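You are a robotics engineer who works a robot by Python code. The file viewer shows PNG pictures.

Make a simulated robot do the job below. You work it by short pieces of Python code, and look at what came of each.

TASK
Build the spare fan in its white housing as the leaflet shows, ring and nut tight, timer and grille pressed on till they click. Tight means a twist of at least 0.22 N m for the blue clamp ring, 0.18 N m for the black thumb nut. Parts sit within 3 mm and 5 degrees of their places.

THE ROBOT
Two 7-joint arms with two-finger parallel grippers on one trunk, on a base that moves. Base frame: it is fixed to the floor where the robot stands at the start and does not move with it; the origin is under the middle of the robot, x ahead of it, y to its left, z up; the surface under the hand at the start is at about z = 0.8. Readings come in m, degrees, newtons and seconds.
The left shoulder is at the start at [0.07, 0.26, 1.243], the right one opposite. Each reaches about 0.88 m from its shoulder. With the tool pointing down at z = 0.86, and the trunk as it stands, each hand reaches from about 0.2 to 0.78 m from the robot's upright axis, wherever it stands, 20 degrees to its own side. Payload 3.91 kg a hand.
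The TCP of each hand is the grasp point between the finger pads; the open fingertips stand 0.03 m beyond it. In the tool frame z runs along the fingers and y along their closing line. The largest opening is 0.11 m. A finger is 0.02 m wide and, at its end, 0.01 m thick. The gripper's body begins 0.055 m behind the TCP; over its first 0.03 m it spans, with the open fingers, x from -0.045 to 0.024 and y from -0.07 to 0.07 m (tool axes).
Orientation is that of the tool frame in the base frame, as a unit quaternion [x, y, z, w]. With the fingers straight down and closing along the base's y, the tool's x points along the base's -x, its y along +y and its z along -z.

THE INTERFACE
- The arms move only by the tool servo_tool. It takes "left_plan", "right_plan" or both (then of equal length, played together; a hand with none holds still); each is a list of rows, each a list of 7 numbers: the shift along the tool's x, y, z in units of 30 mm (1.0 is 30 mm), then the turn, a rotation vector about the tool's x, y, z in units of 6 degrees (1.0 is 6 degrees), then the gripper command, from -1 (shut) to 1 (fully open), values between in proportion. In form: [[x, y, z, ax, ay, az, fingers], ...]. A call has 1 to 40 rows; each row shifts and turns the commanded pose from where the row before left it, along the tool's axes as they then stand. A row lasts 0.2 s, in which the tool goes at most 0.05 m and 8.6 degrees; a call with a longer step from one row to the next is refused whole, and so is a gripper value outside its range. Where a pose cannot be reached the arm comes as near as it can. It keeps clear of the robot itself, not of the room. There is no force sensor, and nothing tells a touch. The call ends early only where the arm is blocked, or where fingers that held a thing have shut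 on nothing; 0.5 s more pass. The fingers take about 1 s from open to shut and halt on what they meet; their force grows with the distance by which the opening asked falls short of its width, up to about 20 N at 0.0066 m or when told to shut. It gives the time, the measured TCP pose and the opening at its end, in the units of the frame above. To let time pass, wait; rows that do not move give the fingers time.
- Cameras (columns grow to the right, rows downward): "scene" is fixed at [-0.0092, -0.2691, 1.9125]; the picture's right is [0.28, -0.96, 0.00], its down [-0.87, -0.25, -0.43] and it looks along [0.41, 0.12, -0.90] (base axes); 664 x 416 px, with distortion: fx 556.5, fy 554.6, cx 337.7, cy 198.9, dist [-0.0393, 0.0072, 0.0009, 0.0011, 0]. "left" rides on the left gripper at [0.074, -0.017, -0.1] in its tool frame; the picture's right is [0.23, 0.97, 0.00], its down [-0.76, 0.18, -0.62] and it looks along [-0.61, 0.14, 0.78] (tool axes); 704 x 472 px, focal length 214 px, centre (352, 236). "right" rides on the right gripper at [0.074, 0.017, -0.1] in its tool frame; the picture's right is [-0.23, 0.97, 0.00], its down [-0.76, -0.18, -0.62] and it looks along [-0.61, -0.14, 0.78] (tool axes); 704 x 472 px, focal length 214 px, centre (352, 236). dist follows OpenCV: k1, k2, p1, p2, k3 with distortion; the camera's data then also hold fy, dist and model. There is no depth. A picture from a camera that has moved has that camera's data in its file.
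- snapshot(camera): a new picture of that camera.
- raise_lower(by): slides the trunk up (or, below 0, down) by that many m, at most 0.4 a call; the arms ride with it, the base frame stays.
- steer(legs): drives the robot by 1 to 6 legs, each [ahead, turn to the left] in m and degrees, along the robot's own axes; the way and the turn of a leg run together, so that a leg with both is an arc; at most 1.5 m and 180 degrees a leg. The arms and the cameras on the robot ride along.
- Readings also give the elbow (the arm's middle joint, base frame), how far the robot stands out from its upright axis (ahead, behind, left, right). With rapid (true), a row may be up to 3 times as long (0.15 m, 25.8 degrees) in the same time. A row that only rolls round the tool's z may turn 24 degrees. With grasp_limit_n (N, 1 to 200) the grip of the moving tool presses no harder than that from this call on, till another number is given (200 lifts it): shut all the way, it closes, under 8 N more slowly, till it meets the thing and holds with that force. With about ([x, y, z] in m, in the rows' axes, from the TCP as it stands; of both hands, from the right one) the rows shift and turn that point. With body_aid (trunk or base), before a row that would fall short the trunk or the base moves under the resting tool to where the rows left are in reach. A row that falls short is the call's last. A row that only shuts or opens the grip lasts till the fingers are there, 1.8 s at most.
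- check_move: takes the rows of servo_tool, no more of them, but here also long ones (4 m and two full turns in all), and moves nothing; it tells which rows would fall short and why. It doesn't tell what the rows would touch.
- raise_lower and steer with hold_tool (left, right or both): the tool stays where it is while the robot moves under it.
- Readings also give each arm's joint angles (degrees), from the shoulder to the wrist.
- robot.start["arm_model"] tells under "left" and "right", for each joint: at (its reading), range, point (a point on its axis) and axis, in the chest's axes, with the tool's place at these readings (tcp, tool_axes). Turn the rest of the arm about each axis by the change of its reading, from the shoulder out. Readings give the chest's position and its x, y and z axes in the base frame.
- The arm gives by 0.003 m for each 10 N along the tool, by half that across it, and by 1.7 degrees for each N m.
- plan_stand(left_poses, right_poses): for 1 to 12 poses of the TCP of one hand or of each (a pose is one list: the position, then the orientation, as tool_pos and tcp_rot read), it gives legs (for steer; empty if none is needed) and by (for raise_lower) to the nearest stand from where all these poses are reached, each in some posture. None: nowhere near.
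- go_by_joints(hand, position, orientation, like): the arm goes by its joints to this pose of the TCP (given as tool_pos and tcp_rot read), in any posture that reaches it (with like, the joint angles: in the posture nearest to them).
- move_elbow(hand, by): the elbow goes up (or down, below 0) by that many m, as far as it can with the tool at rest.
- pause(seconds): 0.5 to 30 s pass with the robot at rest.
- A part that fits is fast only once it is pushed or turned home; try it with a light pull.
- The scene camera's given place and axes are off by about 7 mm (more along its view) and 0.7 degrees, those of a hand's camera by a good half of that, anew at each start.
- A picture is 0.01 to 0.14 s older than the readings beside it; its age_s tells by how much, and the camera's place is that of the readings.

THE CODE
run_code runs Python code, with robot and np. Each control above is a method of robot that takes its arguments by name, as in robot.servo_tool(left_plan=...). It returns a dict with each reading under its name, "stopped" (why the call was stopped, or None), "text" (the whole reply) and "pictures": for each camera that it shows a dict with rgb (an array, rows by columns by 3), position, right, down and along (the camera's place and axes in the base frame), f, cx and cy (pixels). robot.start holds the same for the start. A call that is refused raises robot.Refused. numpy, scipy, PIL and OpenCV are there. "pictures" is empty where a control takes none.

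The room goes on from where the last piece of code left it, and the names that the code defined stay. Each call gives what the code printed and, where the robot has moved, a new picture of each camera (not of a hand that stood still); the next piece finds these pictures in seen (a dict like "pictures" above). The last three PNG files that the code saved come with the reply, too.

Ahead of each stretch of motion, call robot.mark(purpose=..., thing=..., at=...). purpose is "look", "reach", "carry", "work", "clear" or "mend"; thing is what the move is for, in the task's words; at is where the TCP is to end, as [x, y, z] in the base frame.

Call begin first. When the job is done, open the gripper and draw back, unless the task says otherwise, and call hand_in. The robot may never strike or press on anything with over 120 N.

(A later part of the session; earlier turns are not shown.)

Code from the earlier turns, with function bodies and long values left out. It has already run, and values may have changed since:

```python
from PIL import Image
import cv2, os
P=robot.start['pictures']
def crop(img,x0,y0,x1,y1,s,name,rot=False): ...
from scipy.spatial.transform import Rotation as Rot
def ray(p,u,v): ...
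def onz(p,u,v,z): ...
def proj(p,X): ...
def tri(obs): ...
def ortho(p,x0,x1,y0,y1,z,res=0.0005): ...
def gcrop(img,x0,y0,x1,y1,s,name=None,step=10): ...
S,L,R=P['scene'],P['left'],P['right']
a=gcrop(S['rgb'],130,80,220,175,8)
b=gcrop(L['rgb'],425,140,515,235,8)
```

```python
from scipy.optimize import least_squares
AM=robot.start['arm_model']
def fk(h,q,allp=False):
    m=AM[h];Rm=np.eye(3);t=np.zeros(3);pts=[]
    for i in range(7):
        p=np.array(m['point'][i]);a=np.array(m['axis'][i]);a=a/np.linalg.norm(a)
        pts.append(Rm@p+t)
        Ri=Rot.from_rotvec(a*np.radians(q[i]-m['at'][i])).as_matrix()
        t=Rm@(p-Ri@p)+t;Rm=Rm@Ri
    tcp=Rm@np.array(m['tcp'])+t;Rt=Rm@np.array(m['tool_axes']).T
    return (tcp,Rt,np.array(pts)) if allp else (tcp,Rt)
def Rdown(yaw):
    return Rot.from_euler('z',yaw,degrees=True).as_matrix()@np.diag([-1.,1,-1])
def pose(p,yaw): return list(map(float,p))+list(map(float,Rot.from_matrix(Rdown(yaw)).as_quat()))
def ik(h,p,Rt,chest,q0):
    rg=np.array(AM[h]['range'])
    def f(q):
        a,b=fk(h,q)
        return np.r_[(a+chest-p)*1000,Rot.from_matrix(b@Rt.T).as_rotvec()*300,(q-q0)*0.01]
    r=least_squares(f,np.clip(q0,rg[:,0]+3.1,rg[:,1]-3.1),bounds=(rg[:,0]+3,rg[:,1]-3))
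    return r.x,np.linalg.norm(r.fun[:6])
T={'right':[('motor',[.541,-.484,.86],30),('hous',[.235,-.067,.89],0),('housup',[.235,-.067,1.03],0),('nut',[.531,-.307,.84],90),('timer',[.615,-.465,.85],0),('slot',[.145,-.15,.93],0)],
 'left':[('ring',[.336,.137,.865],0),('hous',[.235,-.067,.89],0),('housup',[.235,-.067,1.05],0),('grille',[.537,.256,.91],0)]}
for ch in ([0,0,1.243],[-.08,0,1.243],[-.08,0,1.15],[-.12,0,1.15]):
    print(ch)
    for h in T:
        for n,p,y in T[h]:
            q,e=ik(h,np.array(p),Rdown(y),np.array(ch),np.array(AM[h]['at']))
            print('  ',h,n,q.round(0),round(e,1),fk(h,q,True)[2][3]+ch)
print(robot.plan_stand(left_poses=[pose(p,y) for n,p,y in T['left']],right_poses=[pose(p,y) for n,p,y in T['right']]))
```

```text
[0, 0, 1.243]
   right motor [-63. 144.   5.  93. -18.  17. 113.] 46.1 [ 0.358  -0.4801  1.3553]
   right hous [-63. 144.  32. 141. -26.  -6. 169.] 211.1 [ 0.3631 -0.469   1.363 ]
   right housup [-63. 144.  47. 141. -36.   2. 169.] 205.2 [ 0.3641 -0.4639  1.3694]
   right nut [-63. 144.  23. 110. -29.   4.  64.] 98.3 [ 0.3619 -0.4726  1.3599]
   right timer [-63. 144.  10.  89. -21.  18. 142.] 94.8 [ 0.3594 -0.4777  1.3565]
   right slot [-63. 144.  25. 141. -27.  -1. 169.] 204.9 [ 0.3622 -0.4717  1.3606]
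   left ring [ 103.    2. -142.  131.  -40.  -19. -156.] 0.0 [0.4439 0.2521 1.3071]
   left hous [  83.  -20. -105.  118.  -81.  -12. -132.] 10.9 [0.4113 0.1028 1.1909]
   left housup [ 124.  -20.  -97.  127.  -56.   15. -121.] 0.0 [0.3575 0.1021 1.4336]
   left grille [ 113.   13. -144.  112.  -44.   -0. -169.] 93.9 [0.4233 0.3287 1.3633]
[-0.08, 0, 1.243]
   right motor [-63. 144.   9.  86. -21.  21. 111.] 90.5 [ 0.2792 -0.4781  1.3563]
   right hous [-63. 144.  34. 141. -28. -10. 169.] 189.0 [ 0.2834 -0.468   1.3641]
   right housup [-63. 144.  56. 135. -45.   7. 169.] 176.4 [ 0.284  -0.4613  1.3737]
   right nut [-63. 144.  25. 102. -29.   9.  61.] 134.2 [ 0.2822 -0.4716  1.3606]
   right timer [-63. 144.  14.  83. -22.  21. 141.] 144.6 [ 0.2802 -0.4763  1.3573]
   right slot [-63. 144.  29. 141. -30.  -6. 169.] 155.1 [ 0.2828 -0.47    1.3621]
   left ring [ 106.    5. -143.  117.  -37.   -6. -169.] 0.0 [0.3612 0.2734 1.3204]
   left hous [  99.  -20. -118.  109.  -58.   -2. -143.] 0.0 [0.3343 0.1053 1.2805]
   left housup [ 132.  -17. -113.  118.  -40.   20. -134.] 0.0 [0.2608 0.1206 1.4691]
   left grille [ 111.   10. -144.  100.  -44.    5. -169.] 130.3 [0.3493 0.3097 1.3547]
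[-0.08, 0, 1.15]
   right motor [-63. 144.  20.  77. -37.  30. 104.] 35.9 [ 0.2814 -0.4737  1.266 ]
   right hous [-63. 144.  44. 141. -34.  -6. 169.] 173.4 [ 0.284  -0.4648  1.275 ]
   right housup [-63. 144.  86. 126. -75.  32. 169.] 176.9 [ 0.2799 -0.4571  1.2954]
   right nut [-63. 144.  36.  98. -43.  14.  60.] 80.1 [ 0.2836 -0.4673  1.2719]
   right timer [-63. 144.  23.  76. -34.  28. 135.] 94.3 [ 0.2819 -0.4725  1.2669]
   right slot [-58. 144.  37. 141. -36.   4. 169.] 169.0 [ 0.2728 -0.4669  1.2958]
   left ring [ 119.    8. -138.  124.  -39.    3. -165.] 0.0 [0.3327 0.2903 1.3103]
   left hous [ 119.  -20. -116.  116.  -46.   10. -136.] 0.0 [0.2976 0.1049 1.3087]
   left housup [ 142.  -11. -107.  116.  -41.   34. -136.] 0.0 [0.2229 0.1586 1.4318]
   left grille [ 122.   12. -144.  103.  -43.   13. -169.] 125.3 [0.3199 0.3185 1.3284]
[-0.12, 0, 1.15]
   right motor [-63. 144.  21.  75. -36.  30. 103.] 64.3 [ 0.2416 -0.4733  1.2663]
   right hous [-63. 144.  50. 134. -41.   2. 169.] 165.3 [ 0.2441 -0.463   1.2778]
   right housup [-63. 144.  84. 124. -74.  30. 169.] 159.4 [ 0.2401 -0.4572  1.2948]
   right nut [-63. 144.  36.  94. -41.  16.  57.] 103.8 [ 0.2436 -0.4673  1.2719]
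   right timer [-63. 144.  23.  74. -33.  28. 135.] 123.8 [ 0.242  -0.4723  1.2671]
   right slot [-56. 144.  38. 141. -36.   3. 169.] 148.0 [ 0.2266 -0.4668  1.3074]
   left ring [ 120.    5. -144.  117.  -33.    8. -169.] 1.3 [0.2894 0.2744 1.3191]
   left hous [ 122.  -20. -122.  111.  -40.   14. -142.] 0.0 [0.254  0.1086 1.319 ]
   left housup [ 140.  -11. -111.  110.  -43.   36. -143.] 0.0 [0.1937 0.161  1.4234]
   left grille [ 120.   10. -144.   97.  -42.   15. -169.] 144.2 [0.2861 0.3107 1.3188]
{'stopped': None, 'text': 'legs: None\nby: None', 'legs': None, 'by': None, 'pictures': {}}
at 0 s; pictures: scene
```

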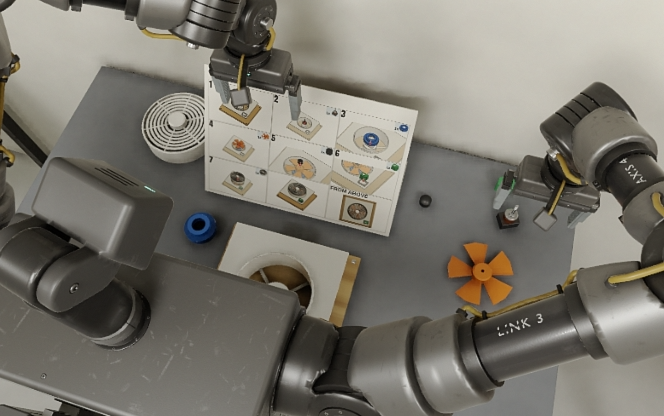

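```python
import time
_M={}
for h in AM:
    m=AM[h];A=np.array(m['axis']);A/=np.linalg.norm(A,axis=1)[:,None]
    K=np.array([[[0,-a[2],a[1]],[a[2],0,-a[0]],[-a[1],a[0],0]] for a in A])
    U,_,Vt=np.linalg.svd(np.array(m['tool_axes']).T)
    _M[h]=(np.array(m['point']),A,K,K@K,np.array(m['at']),np.array(m['tcp']),U@Vt,np.array(m['range']))
def fkj(h,q):
    Pn,A,K,K2,at,tcp,Rt,rg=_M[h];d=np.radians(q-at);Rm=np.eye(3);t=np.zeros(3);pts=np.zeros((7,3));ax=np.zeros((7,3))
    Rs=np.eye(3)+np.sin(d)[:,None,None]*K+(1-np.cos(d))[:,None,None]*K2
    for i in range(7):
        pts[i]=Rm@Pn[i]+t;ax[i]=Rm@A[i]
        t=Rm@(Pn[i]-Rs[i]@Pn[i])+t;Rm=Rm@Rs[i]
    p=Rm@tcp+t
    J=np.vstack([np.cross(ax,p-pts).T,ax.T*0.3])
    return p,Rm@Rt,pts,J
def ik(h,p,Rt,chest,q0,it=60,mar=2):
    rg=_M[h][7];q=np.array(q0,float)
    for k in range(it):
        a,b,pts,J=fkj(h,q)
        e=np.r_[p-chest-a,Rot.from_matrix(Rt@b.T).as_rotvec()*0.3]
        if np.linalg.norm(e)<1e-4:break
        dq=np.degrees(J.T@np.linalg.solve(J@J.T+1e-4*np.eye(6),e))
        bad=((q<=rg[:,0]+mar+1e-6)&(dq<0))|((q>=rg[:,1]-mar-1e-6)&(dq>0))
        if bad.any():
            J=J*(~bad);dq=np.degrees(J.T@np.linalg.solve(J@J.T+1e-4*np.eye(6),e))
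        dq*=min(1,20/np.abs(dq).max())
        q=np.clip(q+dq,rg[:,0]+mar,rg[:,1]-mar)
    return q,np.linalg.norm(e)*1000
rng=np.random.default_rng(0)
def allik(h,p,Rt,ch,n=40):
    rg=_M[h][7];out=[]
    for i in range(n):
        q,e=ik(h,np.array(p),Rt,np.array(ch),rng.uniform(rg[:,0],rg[:,1]),40)
        if e<0.5: out.append((np.minimum(q-rg[:,0],rg[:,1]-q)[:6].min(),q,fkj(h,q)[2][3]+ch))
    return sorted(out,key=lambda x:-x[0])
t0=time.time()
for ch in ([0,0,1.243],[-.08,0,1.243],[-.08,0,1.15]):
    print(ch)
    for h in T:
        for n,p,y in T[h]:
            o=allik(h,p,Rdown(y),ch)
            print('  ',h,n,len(o),*[(round(a),b.round(0),c.round(2)) for a,b,c in o[:1]], sorted([int(b[2]) for a,b,c in o]))
print(time.time()-t0)
```

```text
[0, 0, 1.243]
   right motor 9 (19, array([  95.,   48., -128.,   77.,  -56.,   10.,   91.]), array([ 0.34, -0.53,  1.25])) [-145, -144, -139, -128, -106, 100, 131, 133, 145]
   right hous 4 (2, array([ 105.,  -21., -133.,  140.,  -45.,  -23., -124.]), array([ 0.41, -0.1 ,  1.31])) [-132, -132, -132, -132]
   right housup 0 []
   right nut 11 (22, array([  88.,   36., -117.,   90.,  -62.,   -2.,   55.]), array([ 0.39, -0.46,  1.22])) [-145, -144, -144, -140, -126, -116, -89, 130, 133, 135, 142]
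   right timer 19 (21, array([  88.,    6.,  126.,   52.,   59.,   20., -154.]), array([ 0.44, -0.33,  1.21])) [-118, -94, -85, -84, -79, -78, -77, -74, -73, -2, 5, 17, 21, 28, 32, 32, 95, 98, 126]
   right slot 0 []
   left ring 4 (13, array([  98.,    7., -133.,  131.,  -51.,  -19., -156.]), array([0.45, 0.28, 1.28])) [-144, -144, -144, -133]
   left hous 0 []
   left housup 4 (3, array([ 126.,  -20.,  -98.,  127.,  -53.,   15., -121.]), array([0.35, 0.1 , 1.44])) [-101, -101, -101, -97]
   left grille 7 (23, array([ 100.,   29., -124.,   97.,  -61.,    6.,  157.]), array([0.41, 0.42, 1.29])) [-130, -123, -107, -99, -99, -96, -96]
[-0.08, 0, 1.243]
   right motor 26 (19, array([  86.,   34., -119.,   44.,  -65.,   20.,   75.]), array([ 0.32, -0.45,  1.21])) [-145, -141, -135, -135, -128, -119, -107, -89, -79, 1, 3, 4, 15, 18, 22, 24, 25, 26, 88, 88, 98, 108, 134, 134, 145, 145]
   right hous 2 (4, array([  85.,    4., -106.,  130.,  -80.,  -14., -144.]), array([ 0.37, -0.25,  1.2 ])) [-106, -106]
   right housup 4 (6, array([ 144.,  -15., -141.,  138.,  -12.,    5., -141.]), array([ 0.22, -0.14,  1.52])) [-140, -134, -130, -122]
   right nut 17 (20, array([  90.,   25., -127.,   68.,  -55.,   13.,   48.]), array([ 0.34, -0.39,  1.23])) [-145, -132, -126, -113, -112, -105, -102, -94, -83, -83, -81, 20, 87, 117, 142, 143, 145]
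   right timer 6 (17, array([ 63.,  16.,   8.,  19.,   5., -83., -23.]), array([ 0.33, -0.37,  1.11])) [4, 4, 4, 4, 8, 9]
   right slot 0 []
   left ring 3 (10, array([ 102.,    8., -137.,  117.,  -44.,   -7., -170.]), array([0.36, 0.29, 1.3 ])) [-137, -137, -137]
   left hous 3 (3, array([  84.,  -15., -103.,  107.,  -81.,   -9., -148.]), array([0.35, 0.13, 1.2 ])) [-119, -102, -102]
   left housup 2 (2, array([ 140.,  -21., -121.,  118.,  -26.,   21., -132.]), array([0.22, 0.1 , 1.5 ])) [-120, -120]
   left grille 10 (16, array([ 100.,   20., -131.,   74.,  -56.,   19.,  147.]), array([0.35, 0.37, 1.29])) [-137, -130, -97, -94, -94, 130, 131, 131, 139, 145]
[-0.08, 0, 1.15]
   right motor 13 (19, array([101.,   8., 128.,  58.,  61.,  29., 170.]), array([ 0.36, -0.34,  1.2 ])) [-143, -143, -118, -108, -104, -104, -103, -103, -103, -103, 127, 127, 128]
   right hous 1 (7, array([ 108.,    2., -108.,  137.,  -65.,   -0., -138.]), array([ 0.35, -0.24,  1.26])) [-108]
   right housup 6 (8, array([ 158.,   -6., -135.,  136.,  -12.,   23., -141.]), array([ 0.15, -0.2 ,  1.49])) [-135, -128, -100, -93, -86, -83]
   right nut 11 (20, array([ 100.,   28., -124.,   75.,  -64.,   16.,   49.]), array([ 0.33, -0.41,  1.19])) [-145, -129, -123, -104, -99, -98, -97, 134, 142, 142, 145]
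   right timer 10 (20, array([ 69.,  13.,   1.,  24.,  44., -95., -56.]), array([ 0.34, -0.35,  1.05])) [0, 1, 4, 4, 7, 8, 8, 10, 14, 14]
   right slot 0 []
   left ring 3 (3, array([  94.,   21., -100.,  123.,  -81.,   -1., -169.]), array([0.35, 0.37, 1.17])) [-144, -99, -99]
   left hous 1 (2, array([ 122.,  -21., -118.,  116.,  -43.,   11., -136.]), array([0.29, 0.1 , 1.32])) [-117]
   left housup 3 (14, array([ 127.,   -9.,  -91.,  114.,  -67.,   30., -141.]), array([0.28, 0.17, 1.37])) [-98, -90, -82]
   left grille 10 (12, array([ 106.,   23., -119.,   76.,  -72.,   19.,  142.]), array([0.34, 0.38, 1.23])) [-135, -118, -114, -108, -105, 131, 131, 132, 141, 144]
7.002493619918823
at 0 s; pictures: none, as the robot has not moved
```

```python
def fkv(h,Q):
    Pn,A,K,K2,at,tcp,Rt,rg=_M[h];N=len(Q);d=np.radians(Q-at)
    Rm=np.tile(np.eye(3),(N,1,1));t=np.zeros((N,3));pts=np.zeros((N,7,3));ax=np.zeros((N,7,3))
    for i in range(7):
        Ri=np.eye(3)+np.sin(d[:,i])[:,None,None]*K[i]+(1-np.cos(d[:,i]))[:,None,None]*K2[i]
        pts[:,i]=Rm@Pn[i]+t;ax[:,i]=Rm@A[i]
        t=np.einsum('nij,nj->ni',Rm,Pn[i]-Ri@Pn[i])+t;Rm=Rm@Ri
    p=Rm@tcp+t
    return p,Rm@Rt,pts,ax
def ikdown(h,Pt,Q,it=30):
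    # tool straight down, yaw free; Pt in chest axes
    rg=_M[h][7];Q=Q.copy()
    for k in range(it):
        p,Rm,pts,ax=fkv(h,Q)
        J=np.concatenate([np.cross(ax,p[:,None]-pts),np.cross(ax,Rm[:,None,:,2])*0.3],2).transpose(0,2,1)
        e=np.concatenate([Pt-p,(np.array([0,0,-1.])-Rm[:,:,2])*0.3],1)
        dq=np.degrees(np.einsum('nij,ni->nj',J,np.linalg.solve(J@J.transpose(0,2,1)+1e-4*np.eye(6),e[...,None])[...,0]))
        dq*=np.minimum(1,25/np.abs(dq).max(1))[:,None]
        Q=np.clip(Q+dq,rg[:,0],rg[:,1])
    return Q,np.linalg.norm(e,axis=1)*1000
rg=_M['right'][7]
def fam(h,Pt,n=150):
    Q=np.vstack([rng.uniform([70,-20,-147,40,-84,-30,0],[170,80,-70,140,30,50,1],(n,7)),rng.uniform([-60,-20,-60,20,-70,-115,0],[70,60,60,140,70,-40,1],(n,7))])
    Q,e=ikdown(h,np.array(Pt),Q,14);m=np.minimum(Q-rg[:,0],rg[:,1]-Q)[:,:6].min(1);m[e>0.5]=-1
    A=np.where((Q[:,2]<-60)&(Q[:,5]>-45),m,-1);B=np.where((np.abs(Q[:,2])<70)&(Q[:,5]<-30)&(Q[:,1]<80),m,-1)
    return A.max(),Q[A.argmax()],B.max(),Q[B.argmax()]
for z in (-0.15,-0.25,-0.35,-0.45,-0.53):
    print('z',z,' columns y=0,-0.07,-0.15,-0.25,-0.35,-0.47,-0.6')
    for x in (0.15,0.23,0.31,0.39,0.47,0.55,0.63,0.70):
        print('  x',x,' '.join('%3d/%3d '%(lambda r:(r[0],r[2]))(fam('right',[x,y,z],60)) for y in (0,-.07,-.15,-.25,-.35,-.47,-.6)))
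```

```text
z -0.15  columns y=0,-0.07,-0.15,-0.25,-0.35,-0.47,-0.6
  x 0.15  -1/ -1   -1/ -1   -1/ -1   -1/ -1   -1/ -1   -1/ -1   -1/ -1 
  x 0.23   5/ -1   -1/ -1   -1/ -1   -1/ -1   -1/ -1   -1/ -1   -1/ -1 
  x 0.31  15/ -1    5/ -1   -1/ -1   -1/ -1   -1/ -1   -1/ -1   -1/ -1 
  x 0.39  22/ -1   19/ -1   11/ -1    7/ -1   10/ -1    3/ -1   -1/ -1 
  x 0.47  21/ -1   27/ -1   24/ -1   20/ -1   14/ -1    7/ -1    1/ -1 
  x 0.55  17/ -1   23/ -1   22/ -1   18/ -1   15/ -1   10/ -1    4/ -1 
  x 0.63   6/ -1   17/ -1   17/ -1   16/ -1   13/ -1    7/ -1   -1/  5 
  x 0.7  -1/  2   -1/  6   -1/ -1   -1/  0   -1/ -1   -1/  2   -1/ -1 
z -0.25  columns y=0,-0.07,-0.15,-0.25,-0.35,-0.47,-0.6
  x 0.15  -1/ -1   -1/ -1   -1/ -1   -1/ -1   -1/ -1   -1/ -1   14/ -1 
  x 0.23   5/ -1   -1/ -1   -1/ -1   -1/ -1   -1/ -1   -1/ -1    5/ -1 
  x 0.31  15/ -1    6/ -1   -1/ -1   -1/ -1   -1/ -1    1/ -1   -1/ -1 
  x 0.39  20/ -1   19/ -1   12/ -1    8/ -1   11/ -1    9/ -1    3/ -1 
  x 0.47  20/ -1   26/ -1   24/ -1   21/ -1   18/ -1   13/ -1   10/ -1 
  x 0.55  17/ -1   24/ -1   23/ -1   21/ -1   18/ -1   15/ -1   12/ -1 
  x 0.63   7/ -1   19/ -1   20/ -1   18/ -1   18/ -1   14/ -1   -1/ 13 
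  x 0.7  -1/  3   -1/ 10    4/  7   12/ -1    4/  8   -1/ 17   -1/ -1 
z -0.35  columns y=0,-0.07,-0.15,-0.25,-0.35,-0.47,-0.6
  x 0.15  -1/ -1   -1/ -1   -1/ -1   -1/ -1   -1/ -1   -1/ -1   21/ -1 
  x 0.23   5/ -1    2/ -1   -1/ -1   -1/ -1   -1/ -1    4/ -1   26/ -1 
  x 0.31  14/ -1   12/ -1    5/ -1    1/ -1    3/ -1   15/ -1   12/ -1 
  x 0.39  18/ -1   25/ -1   19/ -1   15/ -1   18/ -1   18/ -1   17/ -1 
  x 0.47  19/ -1   25/ -1   23/ -1   23/ -1   21/ -1   20/ -1   20/ -1 
  x 0.55  17/ -1   24/ -1   24/ -1   23/ -1   22/ -1   22/ -1   19/  3 
  x 0.63   5/  7   18/  3   22/  0   22/ -1   22/  0   20/  5   -1/ 23 
  x 0.7  -1/ -1   -1/ 11   -1/ 19    7/ 18    1/ 23   -1/ 24   -1/ -1 
z -0.45  columns y=0,-0.07,-0.15,-0.25,-0.35,-0.47,-0.6
  x 0.15  -1/ -1    2/ -1   -1/  2   -1/ -1   -1/  1   12/  7   31/ -1 
  x 0.23   8/ -1   14/ -1    8/  0   -1/  4    7/  3   18/ 14   37/ -1 
  x 0.31  15/ -1   21/ -1   18/ -1   14/ -1   17/ -1   27/ -1   33/  0 
  x 0.39  18/  0   22/ -1   24/ -1   24/ -1   26/ -1   29/ -1   30/  4 
  x 0.47  18/  5   25/  2   25/  0   26/ -1   26/  0   28/  2   28/  9 
  x 0.55  15/  8   24/  8   26/  6   27/  5   27/  6   28/  9   26/ 28 
  x 0.63  -1/  7   12/ 15   23/ 19   25/ 18   26/ 20   22/ 31   -1/ -1 
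  x 0.7  -1/ -1   -1/ -1   -1/ 12   -1/ 24   -1/ 19   -1/ -1   -1/ -1 
z -0.53  columns y=0,-0.07,-0.15,-0.25,-0.35,-0.47,-0.6
  x 0.15   6/ 12    9/ 14   -1/ 17   -1/ 13   -1/ 16   25/ 26   41/ 13 
  x 0.23  13/ 11   18/ 12   15/ 15   -1/ 17   21/ 15   31/ 31   48/ 13 
  x 0.31  17/ 12   22/ 11   23/ 12   27/ 13   30/ 12   39/ 18   41/ 14 
  x 0.39  19/ 14   25/ 12   26/ 12   28/ 12   31/ 12   37/ 13   39/ 19 
  x 0.47  18/ 11   26/ 16   28/ 14   30/ 13   30/ 14   34/ 16   36/ 30 
  x 0.55   8/ 12   22/ 17   28/ 20   30/ 21   31/ 23   33/ 30    5/ 29 
  x 0.63  -1/ -1   -1/ 12    9/ 21   23/ 30   19/ 34   -1/ 18   -1/ -1 
  x 0.7  -1/ -1   -1/ -1   -1/ -1   -1/ -1   -1/ -1   -1/ -1   -1/ -1
at 0 s; pictures: none, as the robot has not moved
```

```python
T2=[('right','motor',[.541,-.484,.855]),('right','hous',[.235,-.067,.89]),('right','housup',[.235,-.067,1.0]),('right','nut',[.531,-.307,.84]),('right','timer',[.615,-.465,.85]),('right','slot',[.145,-.15,.93]),('right','mid',[.3,-.22,1.0]),
('left','ring',[.336,.137,.865]),('left','hous',[.235,-.067,.89]),('left','housup',[.235,-.067,1.06]),('left','grille',[.537,.256,.91])]
print([n for h,n,p in T2])
for d in (0.06,0.08,0.10):
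    for up in (0,0.05,0.08,0.12):
        ch=np.array([-d,0,1.243+up])
        print(d,up,[int(fam(h,np.array(p)-ch,150)[0]) for h,n,p in T2])
ch=np.array([-.08,0,1.323])
for h,n,p in T2: print(h,n,fam(h,np.array(p)-ch,150)[1].round(0))
q0=np.array(AM['right']['at']);q1,e=ik('right',np.array([.53,-.48,.97]),Rdown(30),ch,np.array([100,35,-130,60,-50,15,90.]))
print(q1,e)
for s in np.linspace(0,1,11):
    p,Rm,pts,J=fkj('right',q0+(q1-q0)*s);print(p+ch,Rm[:,2],pts[3]+ch)
```

```text
['motor', 'hous', 'housup', 'nut', 'timer', 'slot', 'mid', 'ring', 'hous', 'housup', 'grille']
0.06 0 [23, 11, 4, 25, -1, -1, 2, 23, 5, 9, 22]
0.06 0.05 [26, 17, 6, 27, -1, -1, 5, 24, 6, 7, 24]
0.06 0.08 [27, 20, 8, 28, -1, -1, 7, 24, 6, 6, 25]
0.06 0.12 [23, 21, 12, 30, -1, 2, 11, 25, 7, 6, 26]
0.08 0 [22, 14, 6, 24, -1, -1, 6, 24, 7, 10, 22]
0.08 0.05 [24, 20, 9, 26, -1, -1, 9, 24, 7, 8, 23]
0.08 0.08 [20, 21, 11, 28, -1, -1, 11, 25, 7, 8, 25]
0.08 0.12 [3, 22, 15, 29, -1, 4, 15, 25, 8, 7, 26]
0.1 0 [20, 17, 9, 24, -1, -1, 10, 24, 8, 11, 21]
0.1 0.05 [9, 23, 12, 26, -1, -1, 13, 24, 8, 10, 23]
0.1 0.08 [-1, 22, 14, 27, -1, 1, 15, 25, 9, 9, 24]
0.1 0.12 [-1, 22, 18, 26, -1, 7, 19, 26, 9, 8, 25]
right motor [  74.   25. -126.   23.  -56.   30.    0.]
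right hous [  84.   -1. -125.  120.  -62.  -22.    1.]
right housup [ 115.  -12. -136.  133.  -36.  -10.    1.]
right nut [  78.   22. -119.   53.  -56.    9.    0.]
right timer [  77.   23. -147.   27.    0.   52.    0.]
right slot [  87.   -5. -135.  144.  -64.  -38.    1.]
right mid [ 109.   25. -135.  132.  -51.  -10.    1.]
left ring [  82.   16. -122.  106.  -59.  -17.    0.]
left hous [  75.  -15. -110.   98.  -76.  -17.    0.]
left housup [100. -15. -99. 114. -75.   5.   0.]
left grille [  87.   19. -121.   64.  -59.   11.    0.]
[  96.1751   36.7626 -134.0977   58.6904  -56.2609   24.1527   87.3658] 0.0037237540002543795
[ 0.3463 -0.4671  1.1959] [ 0.0005  0.0001 -1.    ] [ 0.1253 -0.5327  1.5498]
[ 0.3222 -0.5466  1.1846] [ 0.0822  0.0809 -0.9933] [ 0.0641 -0.577   1.5184]
[ 0.2934 -0.5977  1.1429] [ 0.1433  0.179  -0.9734] [ 0.0203 -0.6101  1.4665]
[ 0.2745 -0.6151  1.0795] [ 0.1771  0.2879 -0.9411] [ 0.0005 -0.6309  1.403 ]
[ 0.2732 -0.6008  1.009 ] [ 0.1766  0.3951 -0.9015] [ 0.0072 -0.6389  1.3382]
[ 0.2891 -0.5638  0.946 ] [ 0.1387  0.482  -0.8651] [ 0.0385 -0.6343  1.2825]
[ 0.3179 -0.5177  0.8999] [ 0.0692  0.5264 -0.8474] [ 0.0889 -0.618   1.2449]
[ 0.3559 -0.4774  0.875 ] [-0.0116  0.5077 -0.8614] [ 0.1501 -0.5915  1.231 ]
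[ 0.4029 -0.4552  0.8739] [-0.0715  0.4122 -0.9083] [ 0.2127 -0.5566  1.2429]
[ 0.4613 -0.4569  0.9022] [-0.0749  0.2382 -0.9683] [ 0.2676 -0.5151  1.2793]
[ 0.53 -0.48  0.97] [ 0. -0. -1.] [ 0.3068 -0.4686  1.3357]
at 0 s; pictures: none, as the robot has not moved
```

```python
LOG=[]   # pictures with readings
ST=dict(robot.start)
def upd(r,pr=True):
    global ST
    ST.update({k:v for k,v in r.items() if k!='pictures'})
    if pr:
        print('t',ST['time'],'stopped:',r.get('stopped'),'chest',ST['chest position'])
        for h in ('left','right'):
            Rm=Rot.from_quat(ST[h+'_tcp_rot']).as_matrix()
            print(' ',h,np.array(ST[h+'_tool_pos']),'yaw %.2f'%yawof(Rm),'z',Rm[:2,2].round(4),'w',ST[h+'_gripper_width'],'q',np.array(ST[h+'_joint angles']))
    return r
def yawof(Rm): return np.degrees(np.arctan2(-Rm[0,1],Rm[1,1]))
def cur(h): return np.array(ST[h+'_tool_pos'],float),Rot.from_quat(ST[h+'_tcp_rot']).as_matrix()
PIC={}
def keep(name,p,h):
    p=dict(p);p['h']=h
    if h!='scene': p['tp'],p['tR']=cur(h);p['w']=ST[h+'_gripper_width']
    PIC[name]=p;return p
keep('S0',S,'scene');keep('L0',L,'left');keep('R0',R,'right')
def snap(name):
    h={'S':'scene','L':'left','R':'right'}[name[0]]
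    r=robot.snapshot(camera=h);upd(r,False)
    return keep(name,r['pictures'][h],h)
robot.mark(purpose='reach',thing='motor',at=[0.347,-0.468,1.166])
r=upd(robot.steer(legs=[[-0.08,0]]));print(r['text'])
r=upd(robot.raise_lower(by=0.05))
for n in ('S1','L1','R1'): snap(n)
```

```text
t 1.5 stopped: None chest [-0.0821, -0.0003, 1.2441]
  left [0.3742 0.0063 1.1857] yaw -0.00 z [0.004 0.   ] w 0.1099 q [ 141.3   -2.8 -123.2  100.6  -44.6   44.2 -163.7]
  right [ 0.3439 -0.4682  1.1178] yaw -0.11 z [ 0.002 -0.002] w 0.1101 q [-24.4 132.7  14.5 115.  -57.9  27.5 138. ]
time: 1.5
left_tool_pos: [0.3742, 0.0063, 1.1857]
left_tcp_rot: [0.0, 1.0, 0.0, 0.002]
left_gripper_width: 0.1099
left_joint angles: [141.3, -2.8, -123.2, 100.6, -44.6, 44.2, -163.7]
left_elbow: [0.2438, 0.2148, 1.5248]
right_tool_pos: [0.3439, -0.4682, 1.1178]
right_tcp_rot: [0.001, 1.0, -0.001, 0.001]
right_gripper_width: 0.1101
right_joint angles: [-24.4, 132.7, 14.5, 115.0, -57.9, 27.5, 138.0]
right_elbow: [0.1233, -0.5365, 1.4704]
trunk travel left (down, up): [-0.754, 0.186]
robot x, y, heading: [-0.0821, 0.0001, -0.1]
stands out: [0.504, 0.284, 0.325, 0.616]
chest position: [-0.0821, -0.0003, 1.2441]
chest axes: [[1.0, -0.0008, 0.0033], [0.0008, 1.0, 0.0], [-0.0033, 0.0, 1.0]]
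t 2.8 stopped: None chest [-0.0787, 0.0014, 1.2931]
  left [0.3783 0.0067 1.2327] yaw -0.00 z [-0.002  0.004] w 0.1099 q [ 141.3   -2.8 -123.2  100.6  -44.5   44.3 -163.6]
  right [ 0.3478 -0.468   1.1649] yaw -0.00 z [0.    0.002] w 0.1101 q [-24.3 132.7  14.4 115.1 -57.8  27.5 138. ]
at 3 s; pictures: scene, right, left
```

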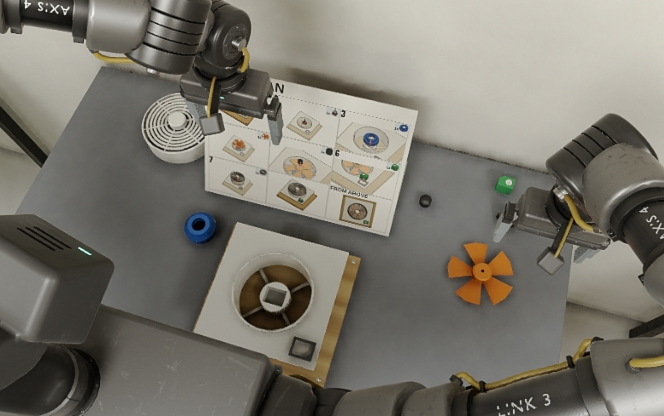

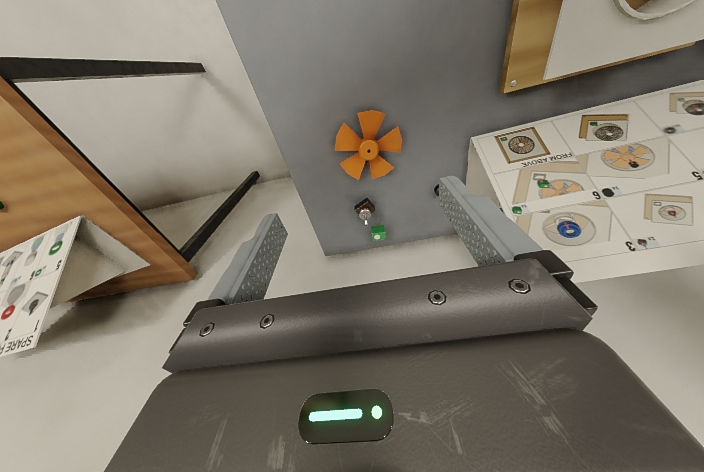

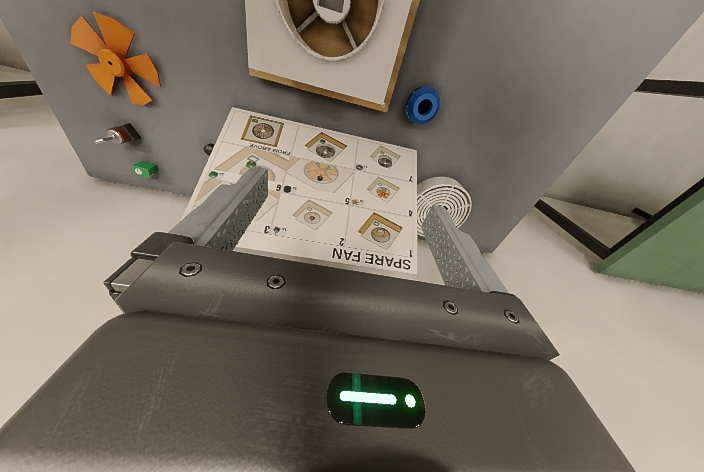

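```python
S1,L1,R1=PIC['S1'],PIC['L1'],PIC['R1']
gcrop(S1['rgb'],225,245,335,370,10,'a.png')
gcrop(L1['rgb'],240,0,450,130,7,'b.png')
gcrop(R1['rgb'],490,0,704,110,6,'c.png')
print(L1['position'],L1['tp'],seen['left']['position'],ST['time'])
print(np.abs(seen['scene']['rgb'].astype(float)-S1['rgb']).mean())
```

```text
[ 0.3052 -0.0128  1.3328] [0.3783 0.0067 1.2327] [ 0.3052 -0.0128  1.3328] 2.8
0.7994622721655854
at 3 s; pictures: a.png, b.png, c.png
```

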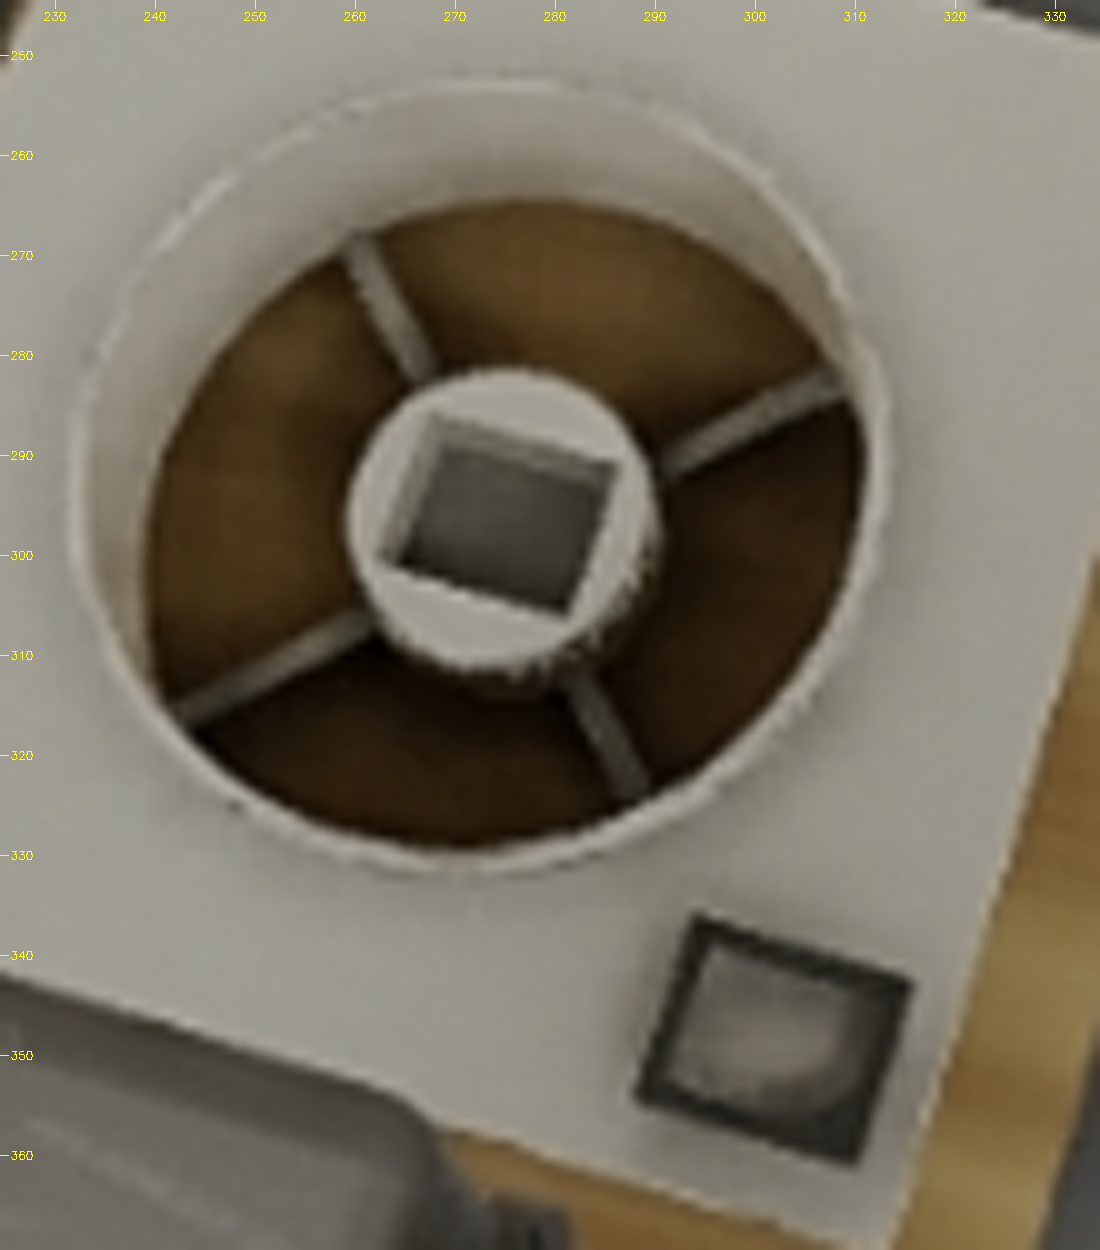

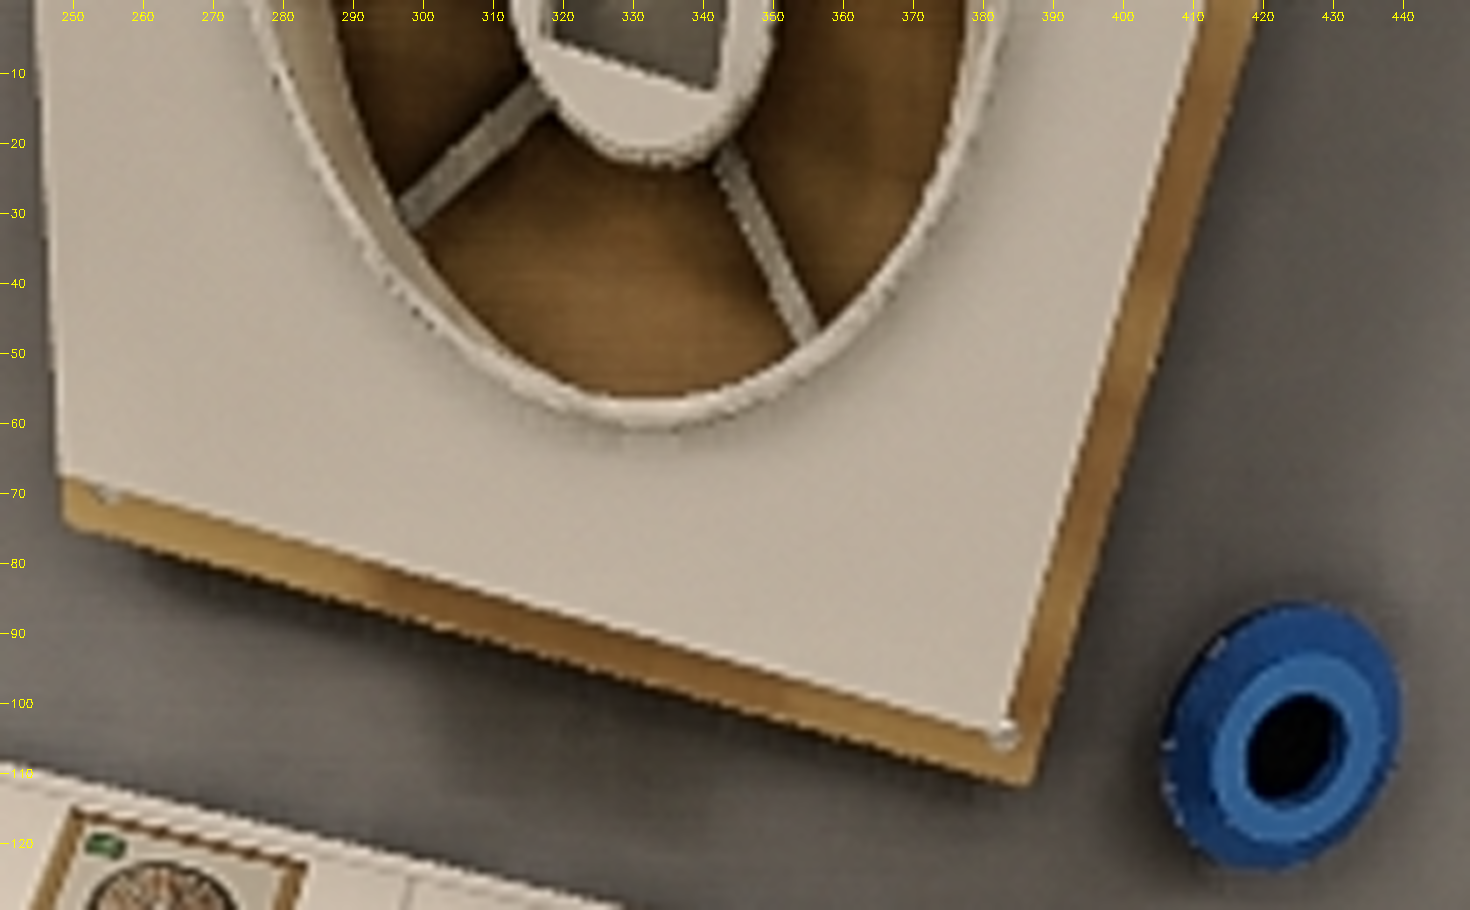

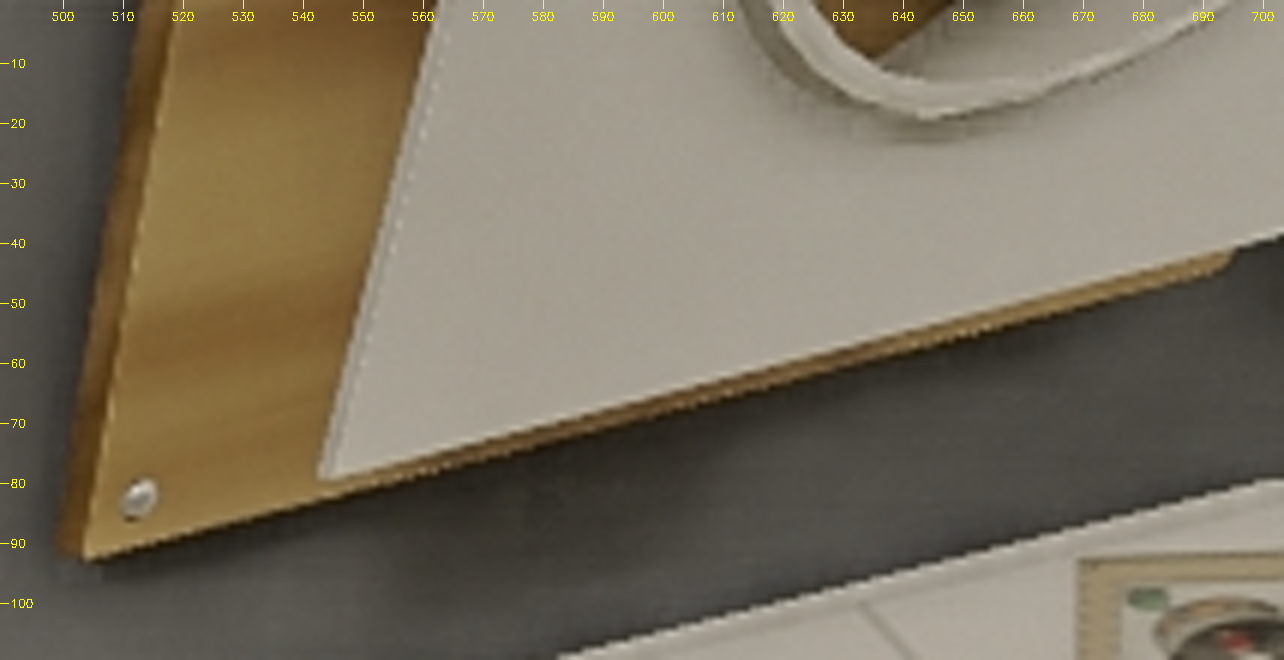

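```python
def camT(p): return np.array(p['position']),np.stack([p['right'],p['down'],p['along']],1)
NOM={}
for h,ns in (('left',['L0','L1']),('right',['R0','R1'])):
    for n in ns:
        p=PIC[n];c,Rc=camT(p);print(n,p['tR'].T@(c-p['tp']),(p['tR'].T@Rc).T.ravel())
def toolproj(p,X): return proj(p,np.atleast_2d(X)@p['tR'].T+p['tp'])
tips=np.array([[sx*.01,sy*.055,.03] for sy in(-1,1) for sx in (1,-1)])
print(toolproj(PIC['R0'],tips),toolproj(PIC['L0'],tips))
a=gcrop(R1['rgb'],200,195,310,315,6);b=gcrop(R['rgb'],425,160,545,280,6)
Image.fromarray(np.hstack([a,b])).save('a.png')
a=gcrop(L['rgb'],170,150,280,270,6);b=gcrop(L['rgb'],405,190,525,310,6)
Image.fromarray(np.hstack([a,b])).save('b.png')
a=gcrop(L1['rgb'],60,0,250,190,5);b=gcrop(R1['rgb'],310,100,410,290,5)
Image.fromarray(np.hstack([a,b])).save('c.png')
```

```text
L0 [ 0.075  -0.0195 -0.1008] [ 0.2277  0.9737 -0.0002 -0.7612  0.1779 -0.6237 -0.6073  0.1422  0.7817]
L1 [ 0.0733 -0.0191 -0.1   ] [ 0.2264  0.974   0.0017 -0.7614  0.1782 -0.6234 -0.6075  0.1398  0.782 ]
R0 [ 0.0753  0.0176 -0.1012] [-0.2272  0.9738 -0.0009 -0.7605 -0.178  -0.6245 -0.6083 -0.1412  0.7811]
R1 [ 0.0753  0.0169 -0.102 ] [-0.2286  0.9735  0.0026 -0.7613 -0.1771 -0.6239 -0.6069 -0.1446  0.7816]
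[[273.2371 208.7735]
 [284.9789 230.6043]
 [432.1127 175.0111]
 [432.1129 201.8714]] [[274.4469 175.7288]
 [274.2121 202.5971]
 [433.2903 209.4861]
 [421.3444 231.3046]]
at 3 s; pictures: a.png, b.png, c.png
```

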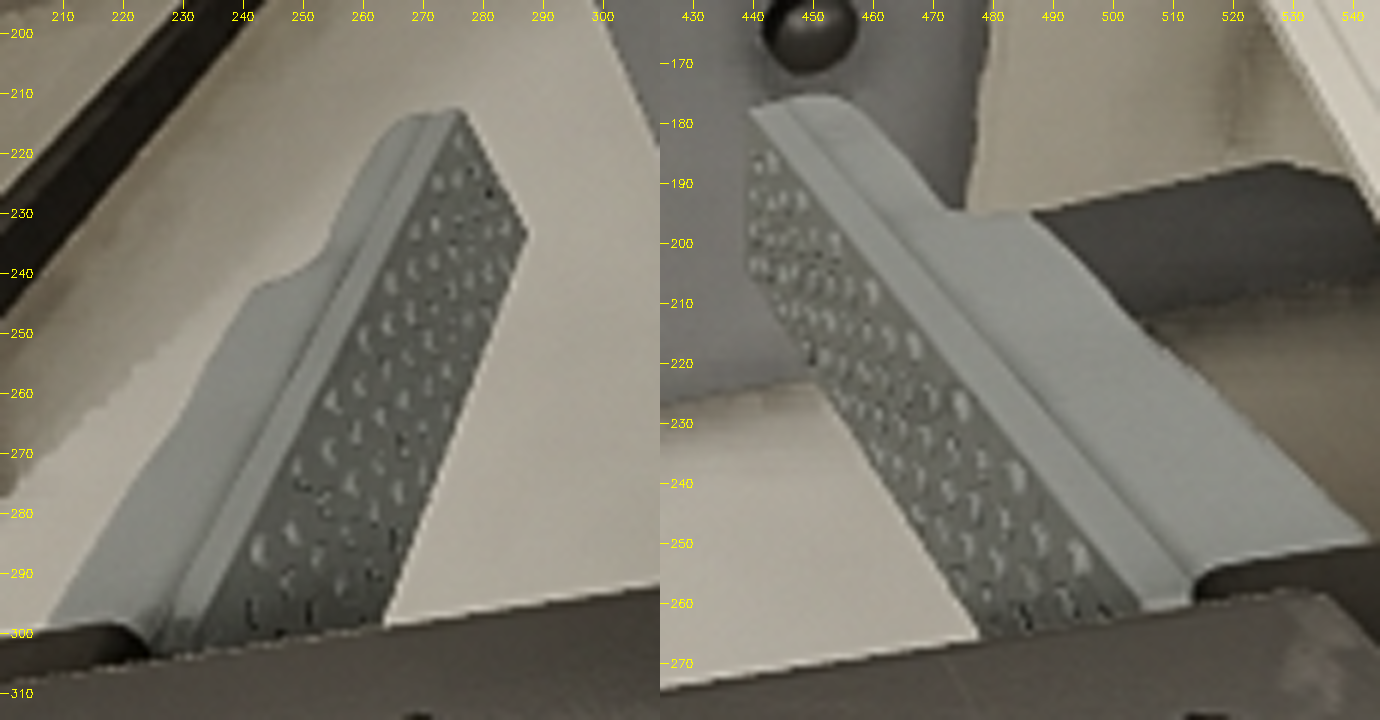

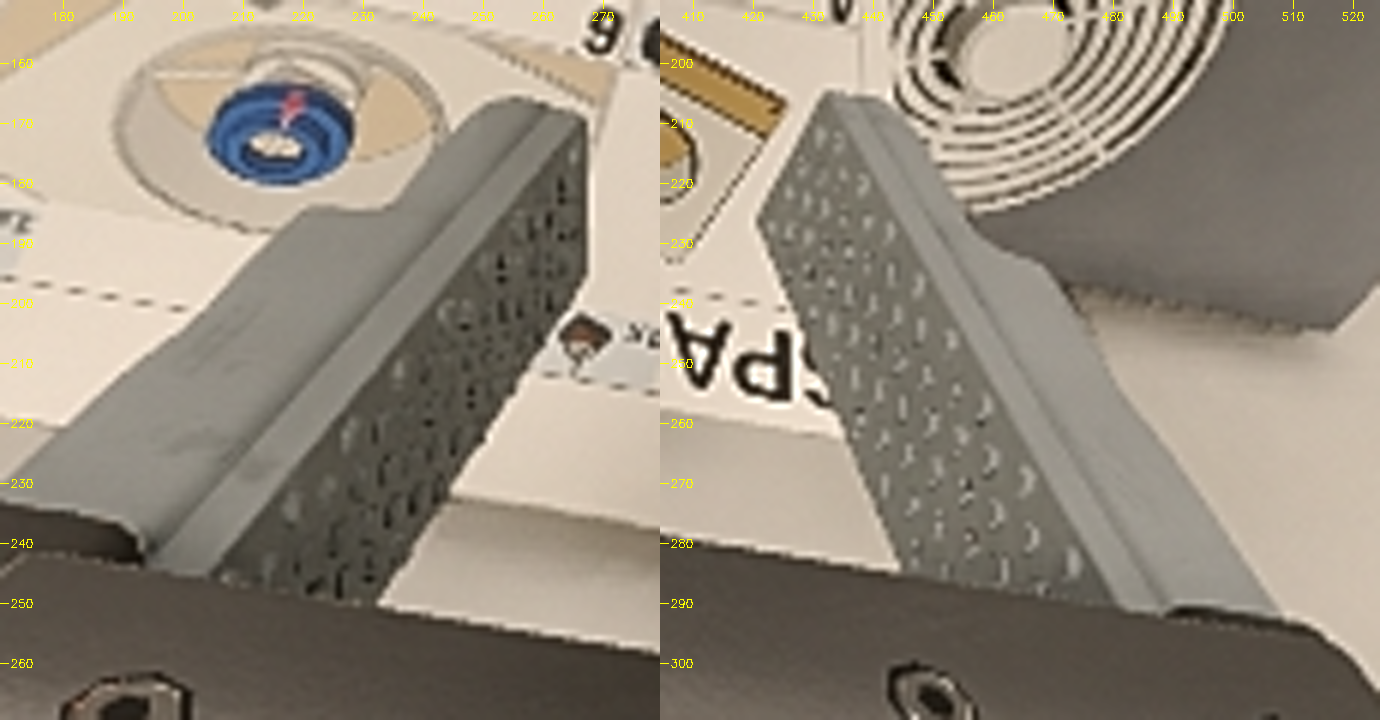

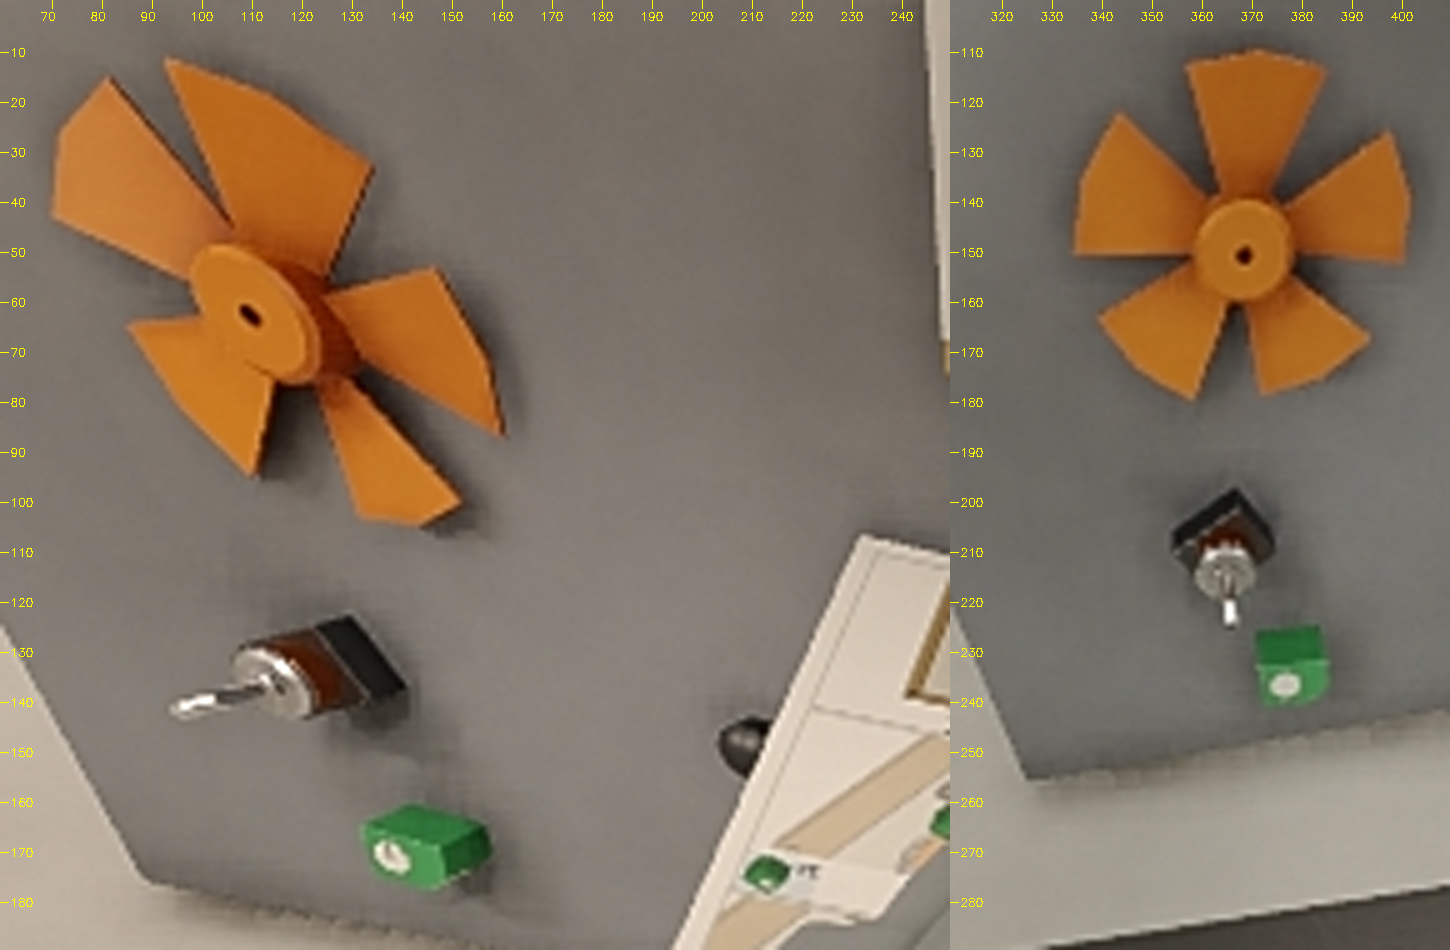

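```python
def orth(M): U,_,Vt=np.linalg.svd(M);return U@Vt
NOM={'left':(np.array([.0742,-.0173,-.100]),orth(np.array([[.2272,.9738,0],[-.7611,.1776,-.6238],[-.6075,.1417,.7816]]).T)),
     'right':(np.array([.0742,.0173,-.100]),orth(np.array([[-.2272,.9738,0],[-.7611,-.1776,-.6238],[-.6075,-.1417,.7816]]).T))}
OBS={
'imphole':{'S0':(482.3,270.5),'R0':(361.4,109.9),'L1':(109.6,62.7),'R1':(368.3,150.8)},
'b1':{'S0':(479,304.7),'R0':(382.3,59.6),'L1':(134,32.6),'R1':(385,113.4)},
'b2':{'S0':(448.2,277.7),'R0':(398,76.3),'L1':(146.6,53.2),'R1':(397.6,125.6)},
'b3':{'S0':(452.3,254.8),'R0':(401.3,114.4),'L1':(160.3,87),'R1':(400.2,152.3)},
'b4':{'S0':(462.8,244.3),'R0':(393.5,134),'L1':(151.8,100),'R1':(393.8,167.1)},
'b5':{'S0':(501.5,250.2),'R0':(350.2,150.4),'L1':(110.7,94.7),'R1':(358.5,179.8)},
'b6':{'S0':(513,274.4),'R0':(326,129.3),'L1':(84.6,64.6),'R1':(338.9,163.2)},
'b7':{'S0':(512.3,287),'R0':(319,110.5),'L1':(69.9,42.8),'R1':(334.4,150.4)},
'b8':{'S0':(493,304.7),'R0':(329.6,71.9),'L1':(81.4,14.8),'R1':(343.5,121.8)},
'tabFR':{'L0':(48.3,151.2),'R0':(314.5,248),'L1':(88.2,175.8),'R1':(324.8,255.7)},
'whFL':{'S0':(236.6,221.2),'L0':(404,46.7),'L1':(383,104.7)},
'whFR':{'S0':(348.5,252),'L1':(248,67.3),'R1':(544.8,79.4)},
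'screwFR':{'S0':(353,261.3),'L0':(240.3,3.8),'R1':(512.6,82.6)},
'screwFL':{'L0':(401.3,54.5),'L1':(382.6,104.4)},
'boardFR':{'S0':(360.2,257.5),'L0':(233.3,12),'L1':(248.6,74.7),'R1':(503.6,92.7)},
'boardFL':{'L0':(406,65.6),'L1':(386.7,112),'R1':(694,44.3)},
'ringtop':{'S0':(197.7,223.6),'L0':(454,56.4),'L1':(424.8,106.4)},
'knob':{'S0':(176,118.6),'L0':(463.8,198.3)},
'shaft':{'S0':(516.3,206.3),'L0':(42,98.7),'R0':(359,205),'L1':(95.6,141.6),'R1':(365.5,224)},
'dial':{'L0':(103.5,142.5),'R0':(373,222.5),'L1':(138,170.7),'R1':(376.6,236.4)},
'pkFL':{'S1':(267.2,285.4),'L1':(343.2,13.2)},
'pkFR':{'S1':(286.7,290.6),'L1':(316.6,5.2)},
'leafBR':{'L1':(231.7,106.4),'S0':(388.4,236.2)},
}
OBS['b1']['S0']=(454.6,292)
# features on the gripper: (hand, kind, sx, sy, w, u, v)
FOBS=[('right','tip',1,-1,.11,276.3,212.7),('right','tip',-1,-1,.11,287.7,233.7),('right','tip',1,1,.11,439.3,177.8),('right','tip',-1,1,.11,439.5,205.5),
('left','tip',1,-1,.11,267.3,168.5),('left','tip',-1,-1,.11,267.5,195.3),('left','tip',1,1,.11,432.5,204.3),('left','tip',-1,1,.11,420.5,226),
('right','edge',-1,-1,.11,263.3,298.5),('right','edge',1,-1,.11,232.5,302),('right','edge',-1,1,.11,478,266),('right','edge',1,1,.11,505.5,261.3),
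('left','edge',1,-1,.11,205,245.5),('left','edge',-1,-1,.11,232.3,250.3),('left','edge',-1,1,.11,445,285),('left','edge',1,1,.11,481.5,291)]
ims=[]
for p,uvs in ((R,[(207,329),(267,321),(437,297),(519,286)]),(L,[(190,269),(276,282),(450,307),(512,316)])):
    ims.append(np.hstack([gcrop(np.clip(p['rgb']*1.8,0,255).astype(np.uint8),u-15,v-15,u+15,v+15,12,step=5) for u,v in uvs]))
Image.fromarray(np.vstack(ims)).save('a.png')
```

```text
at 3 s; pictures: a.png
```

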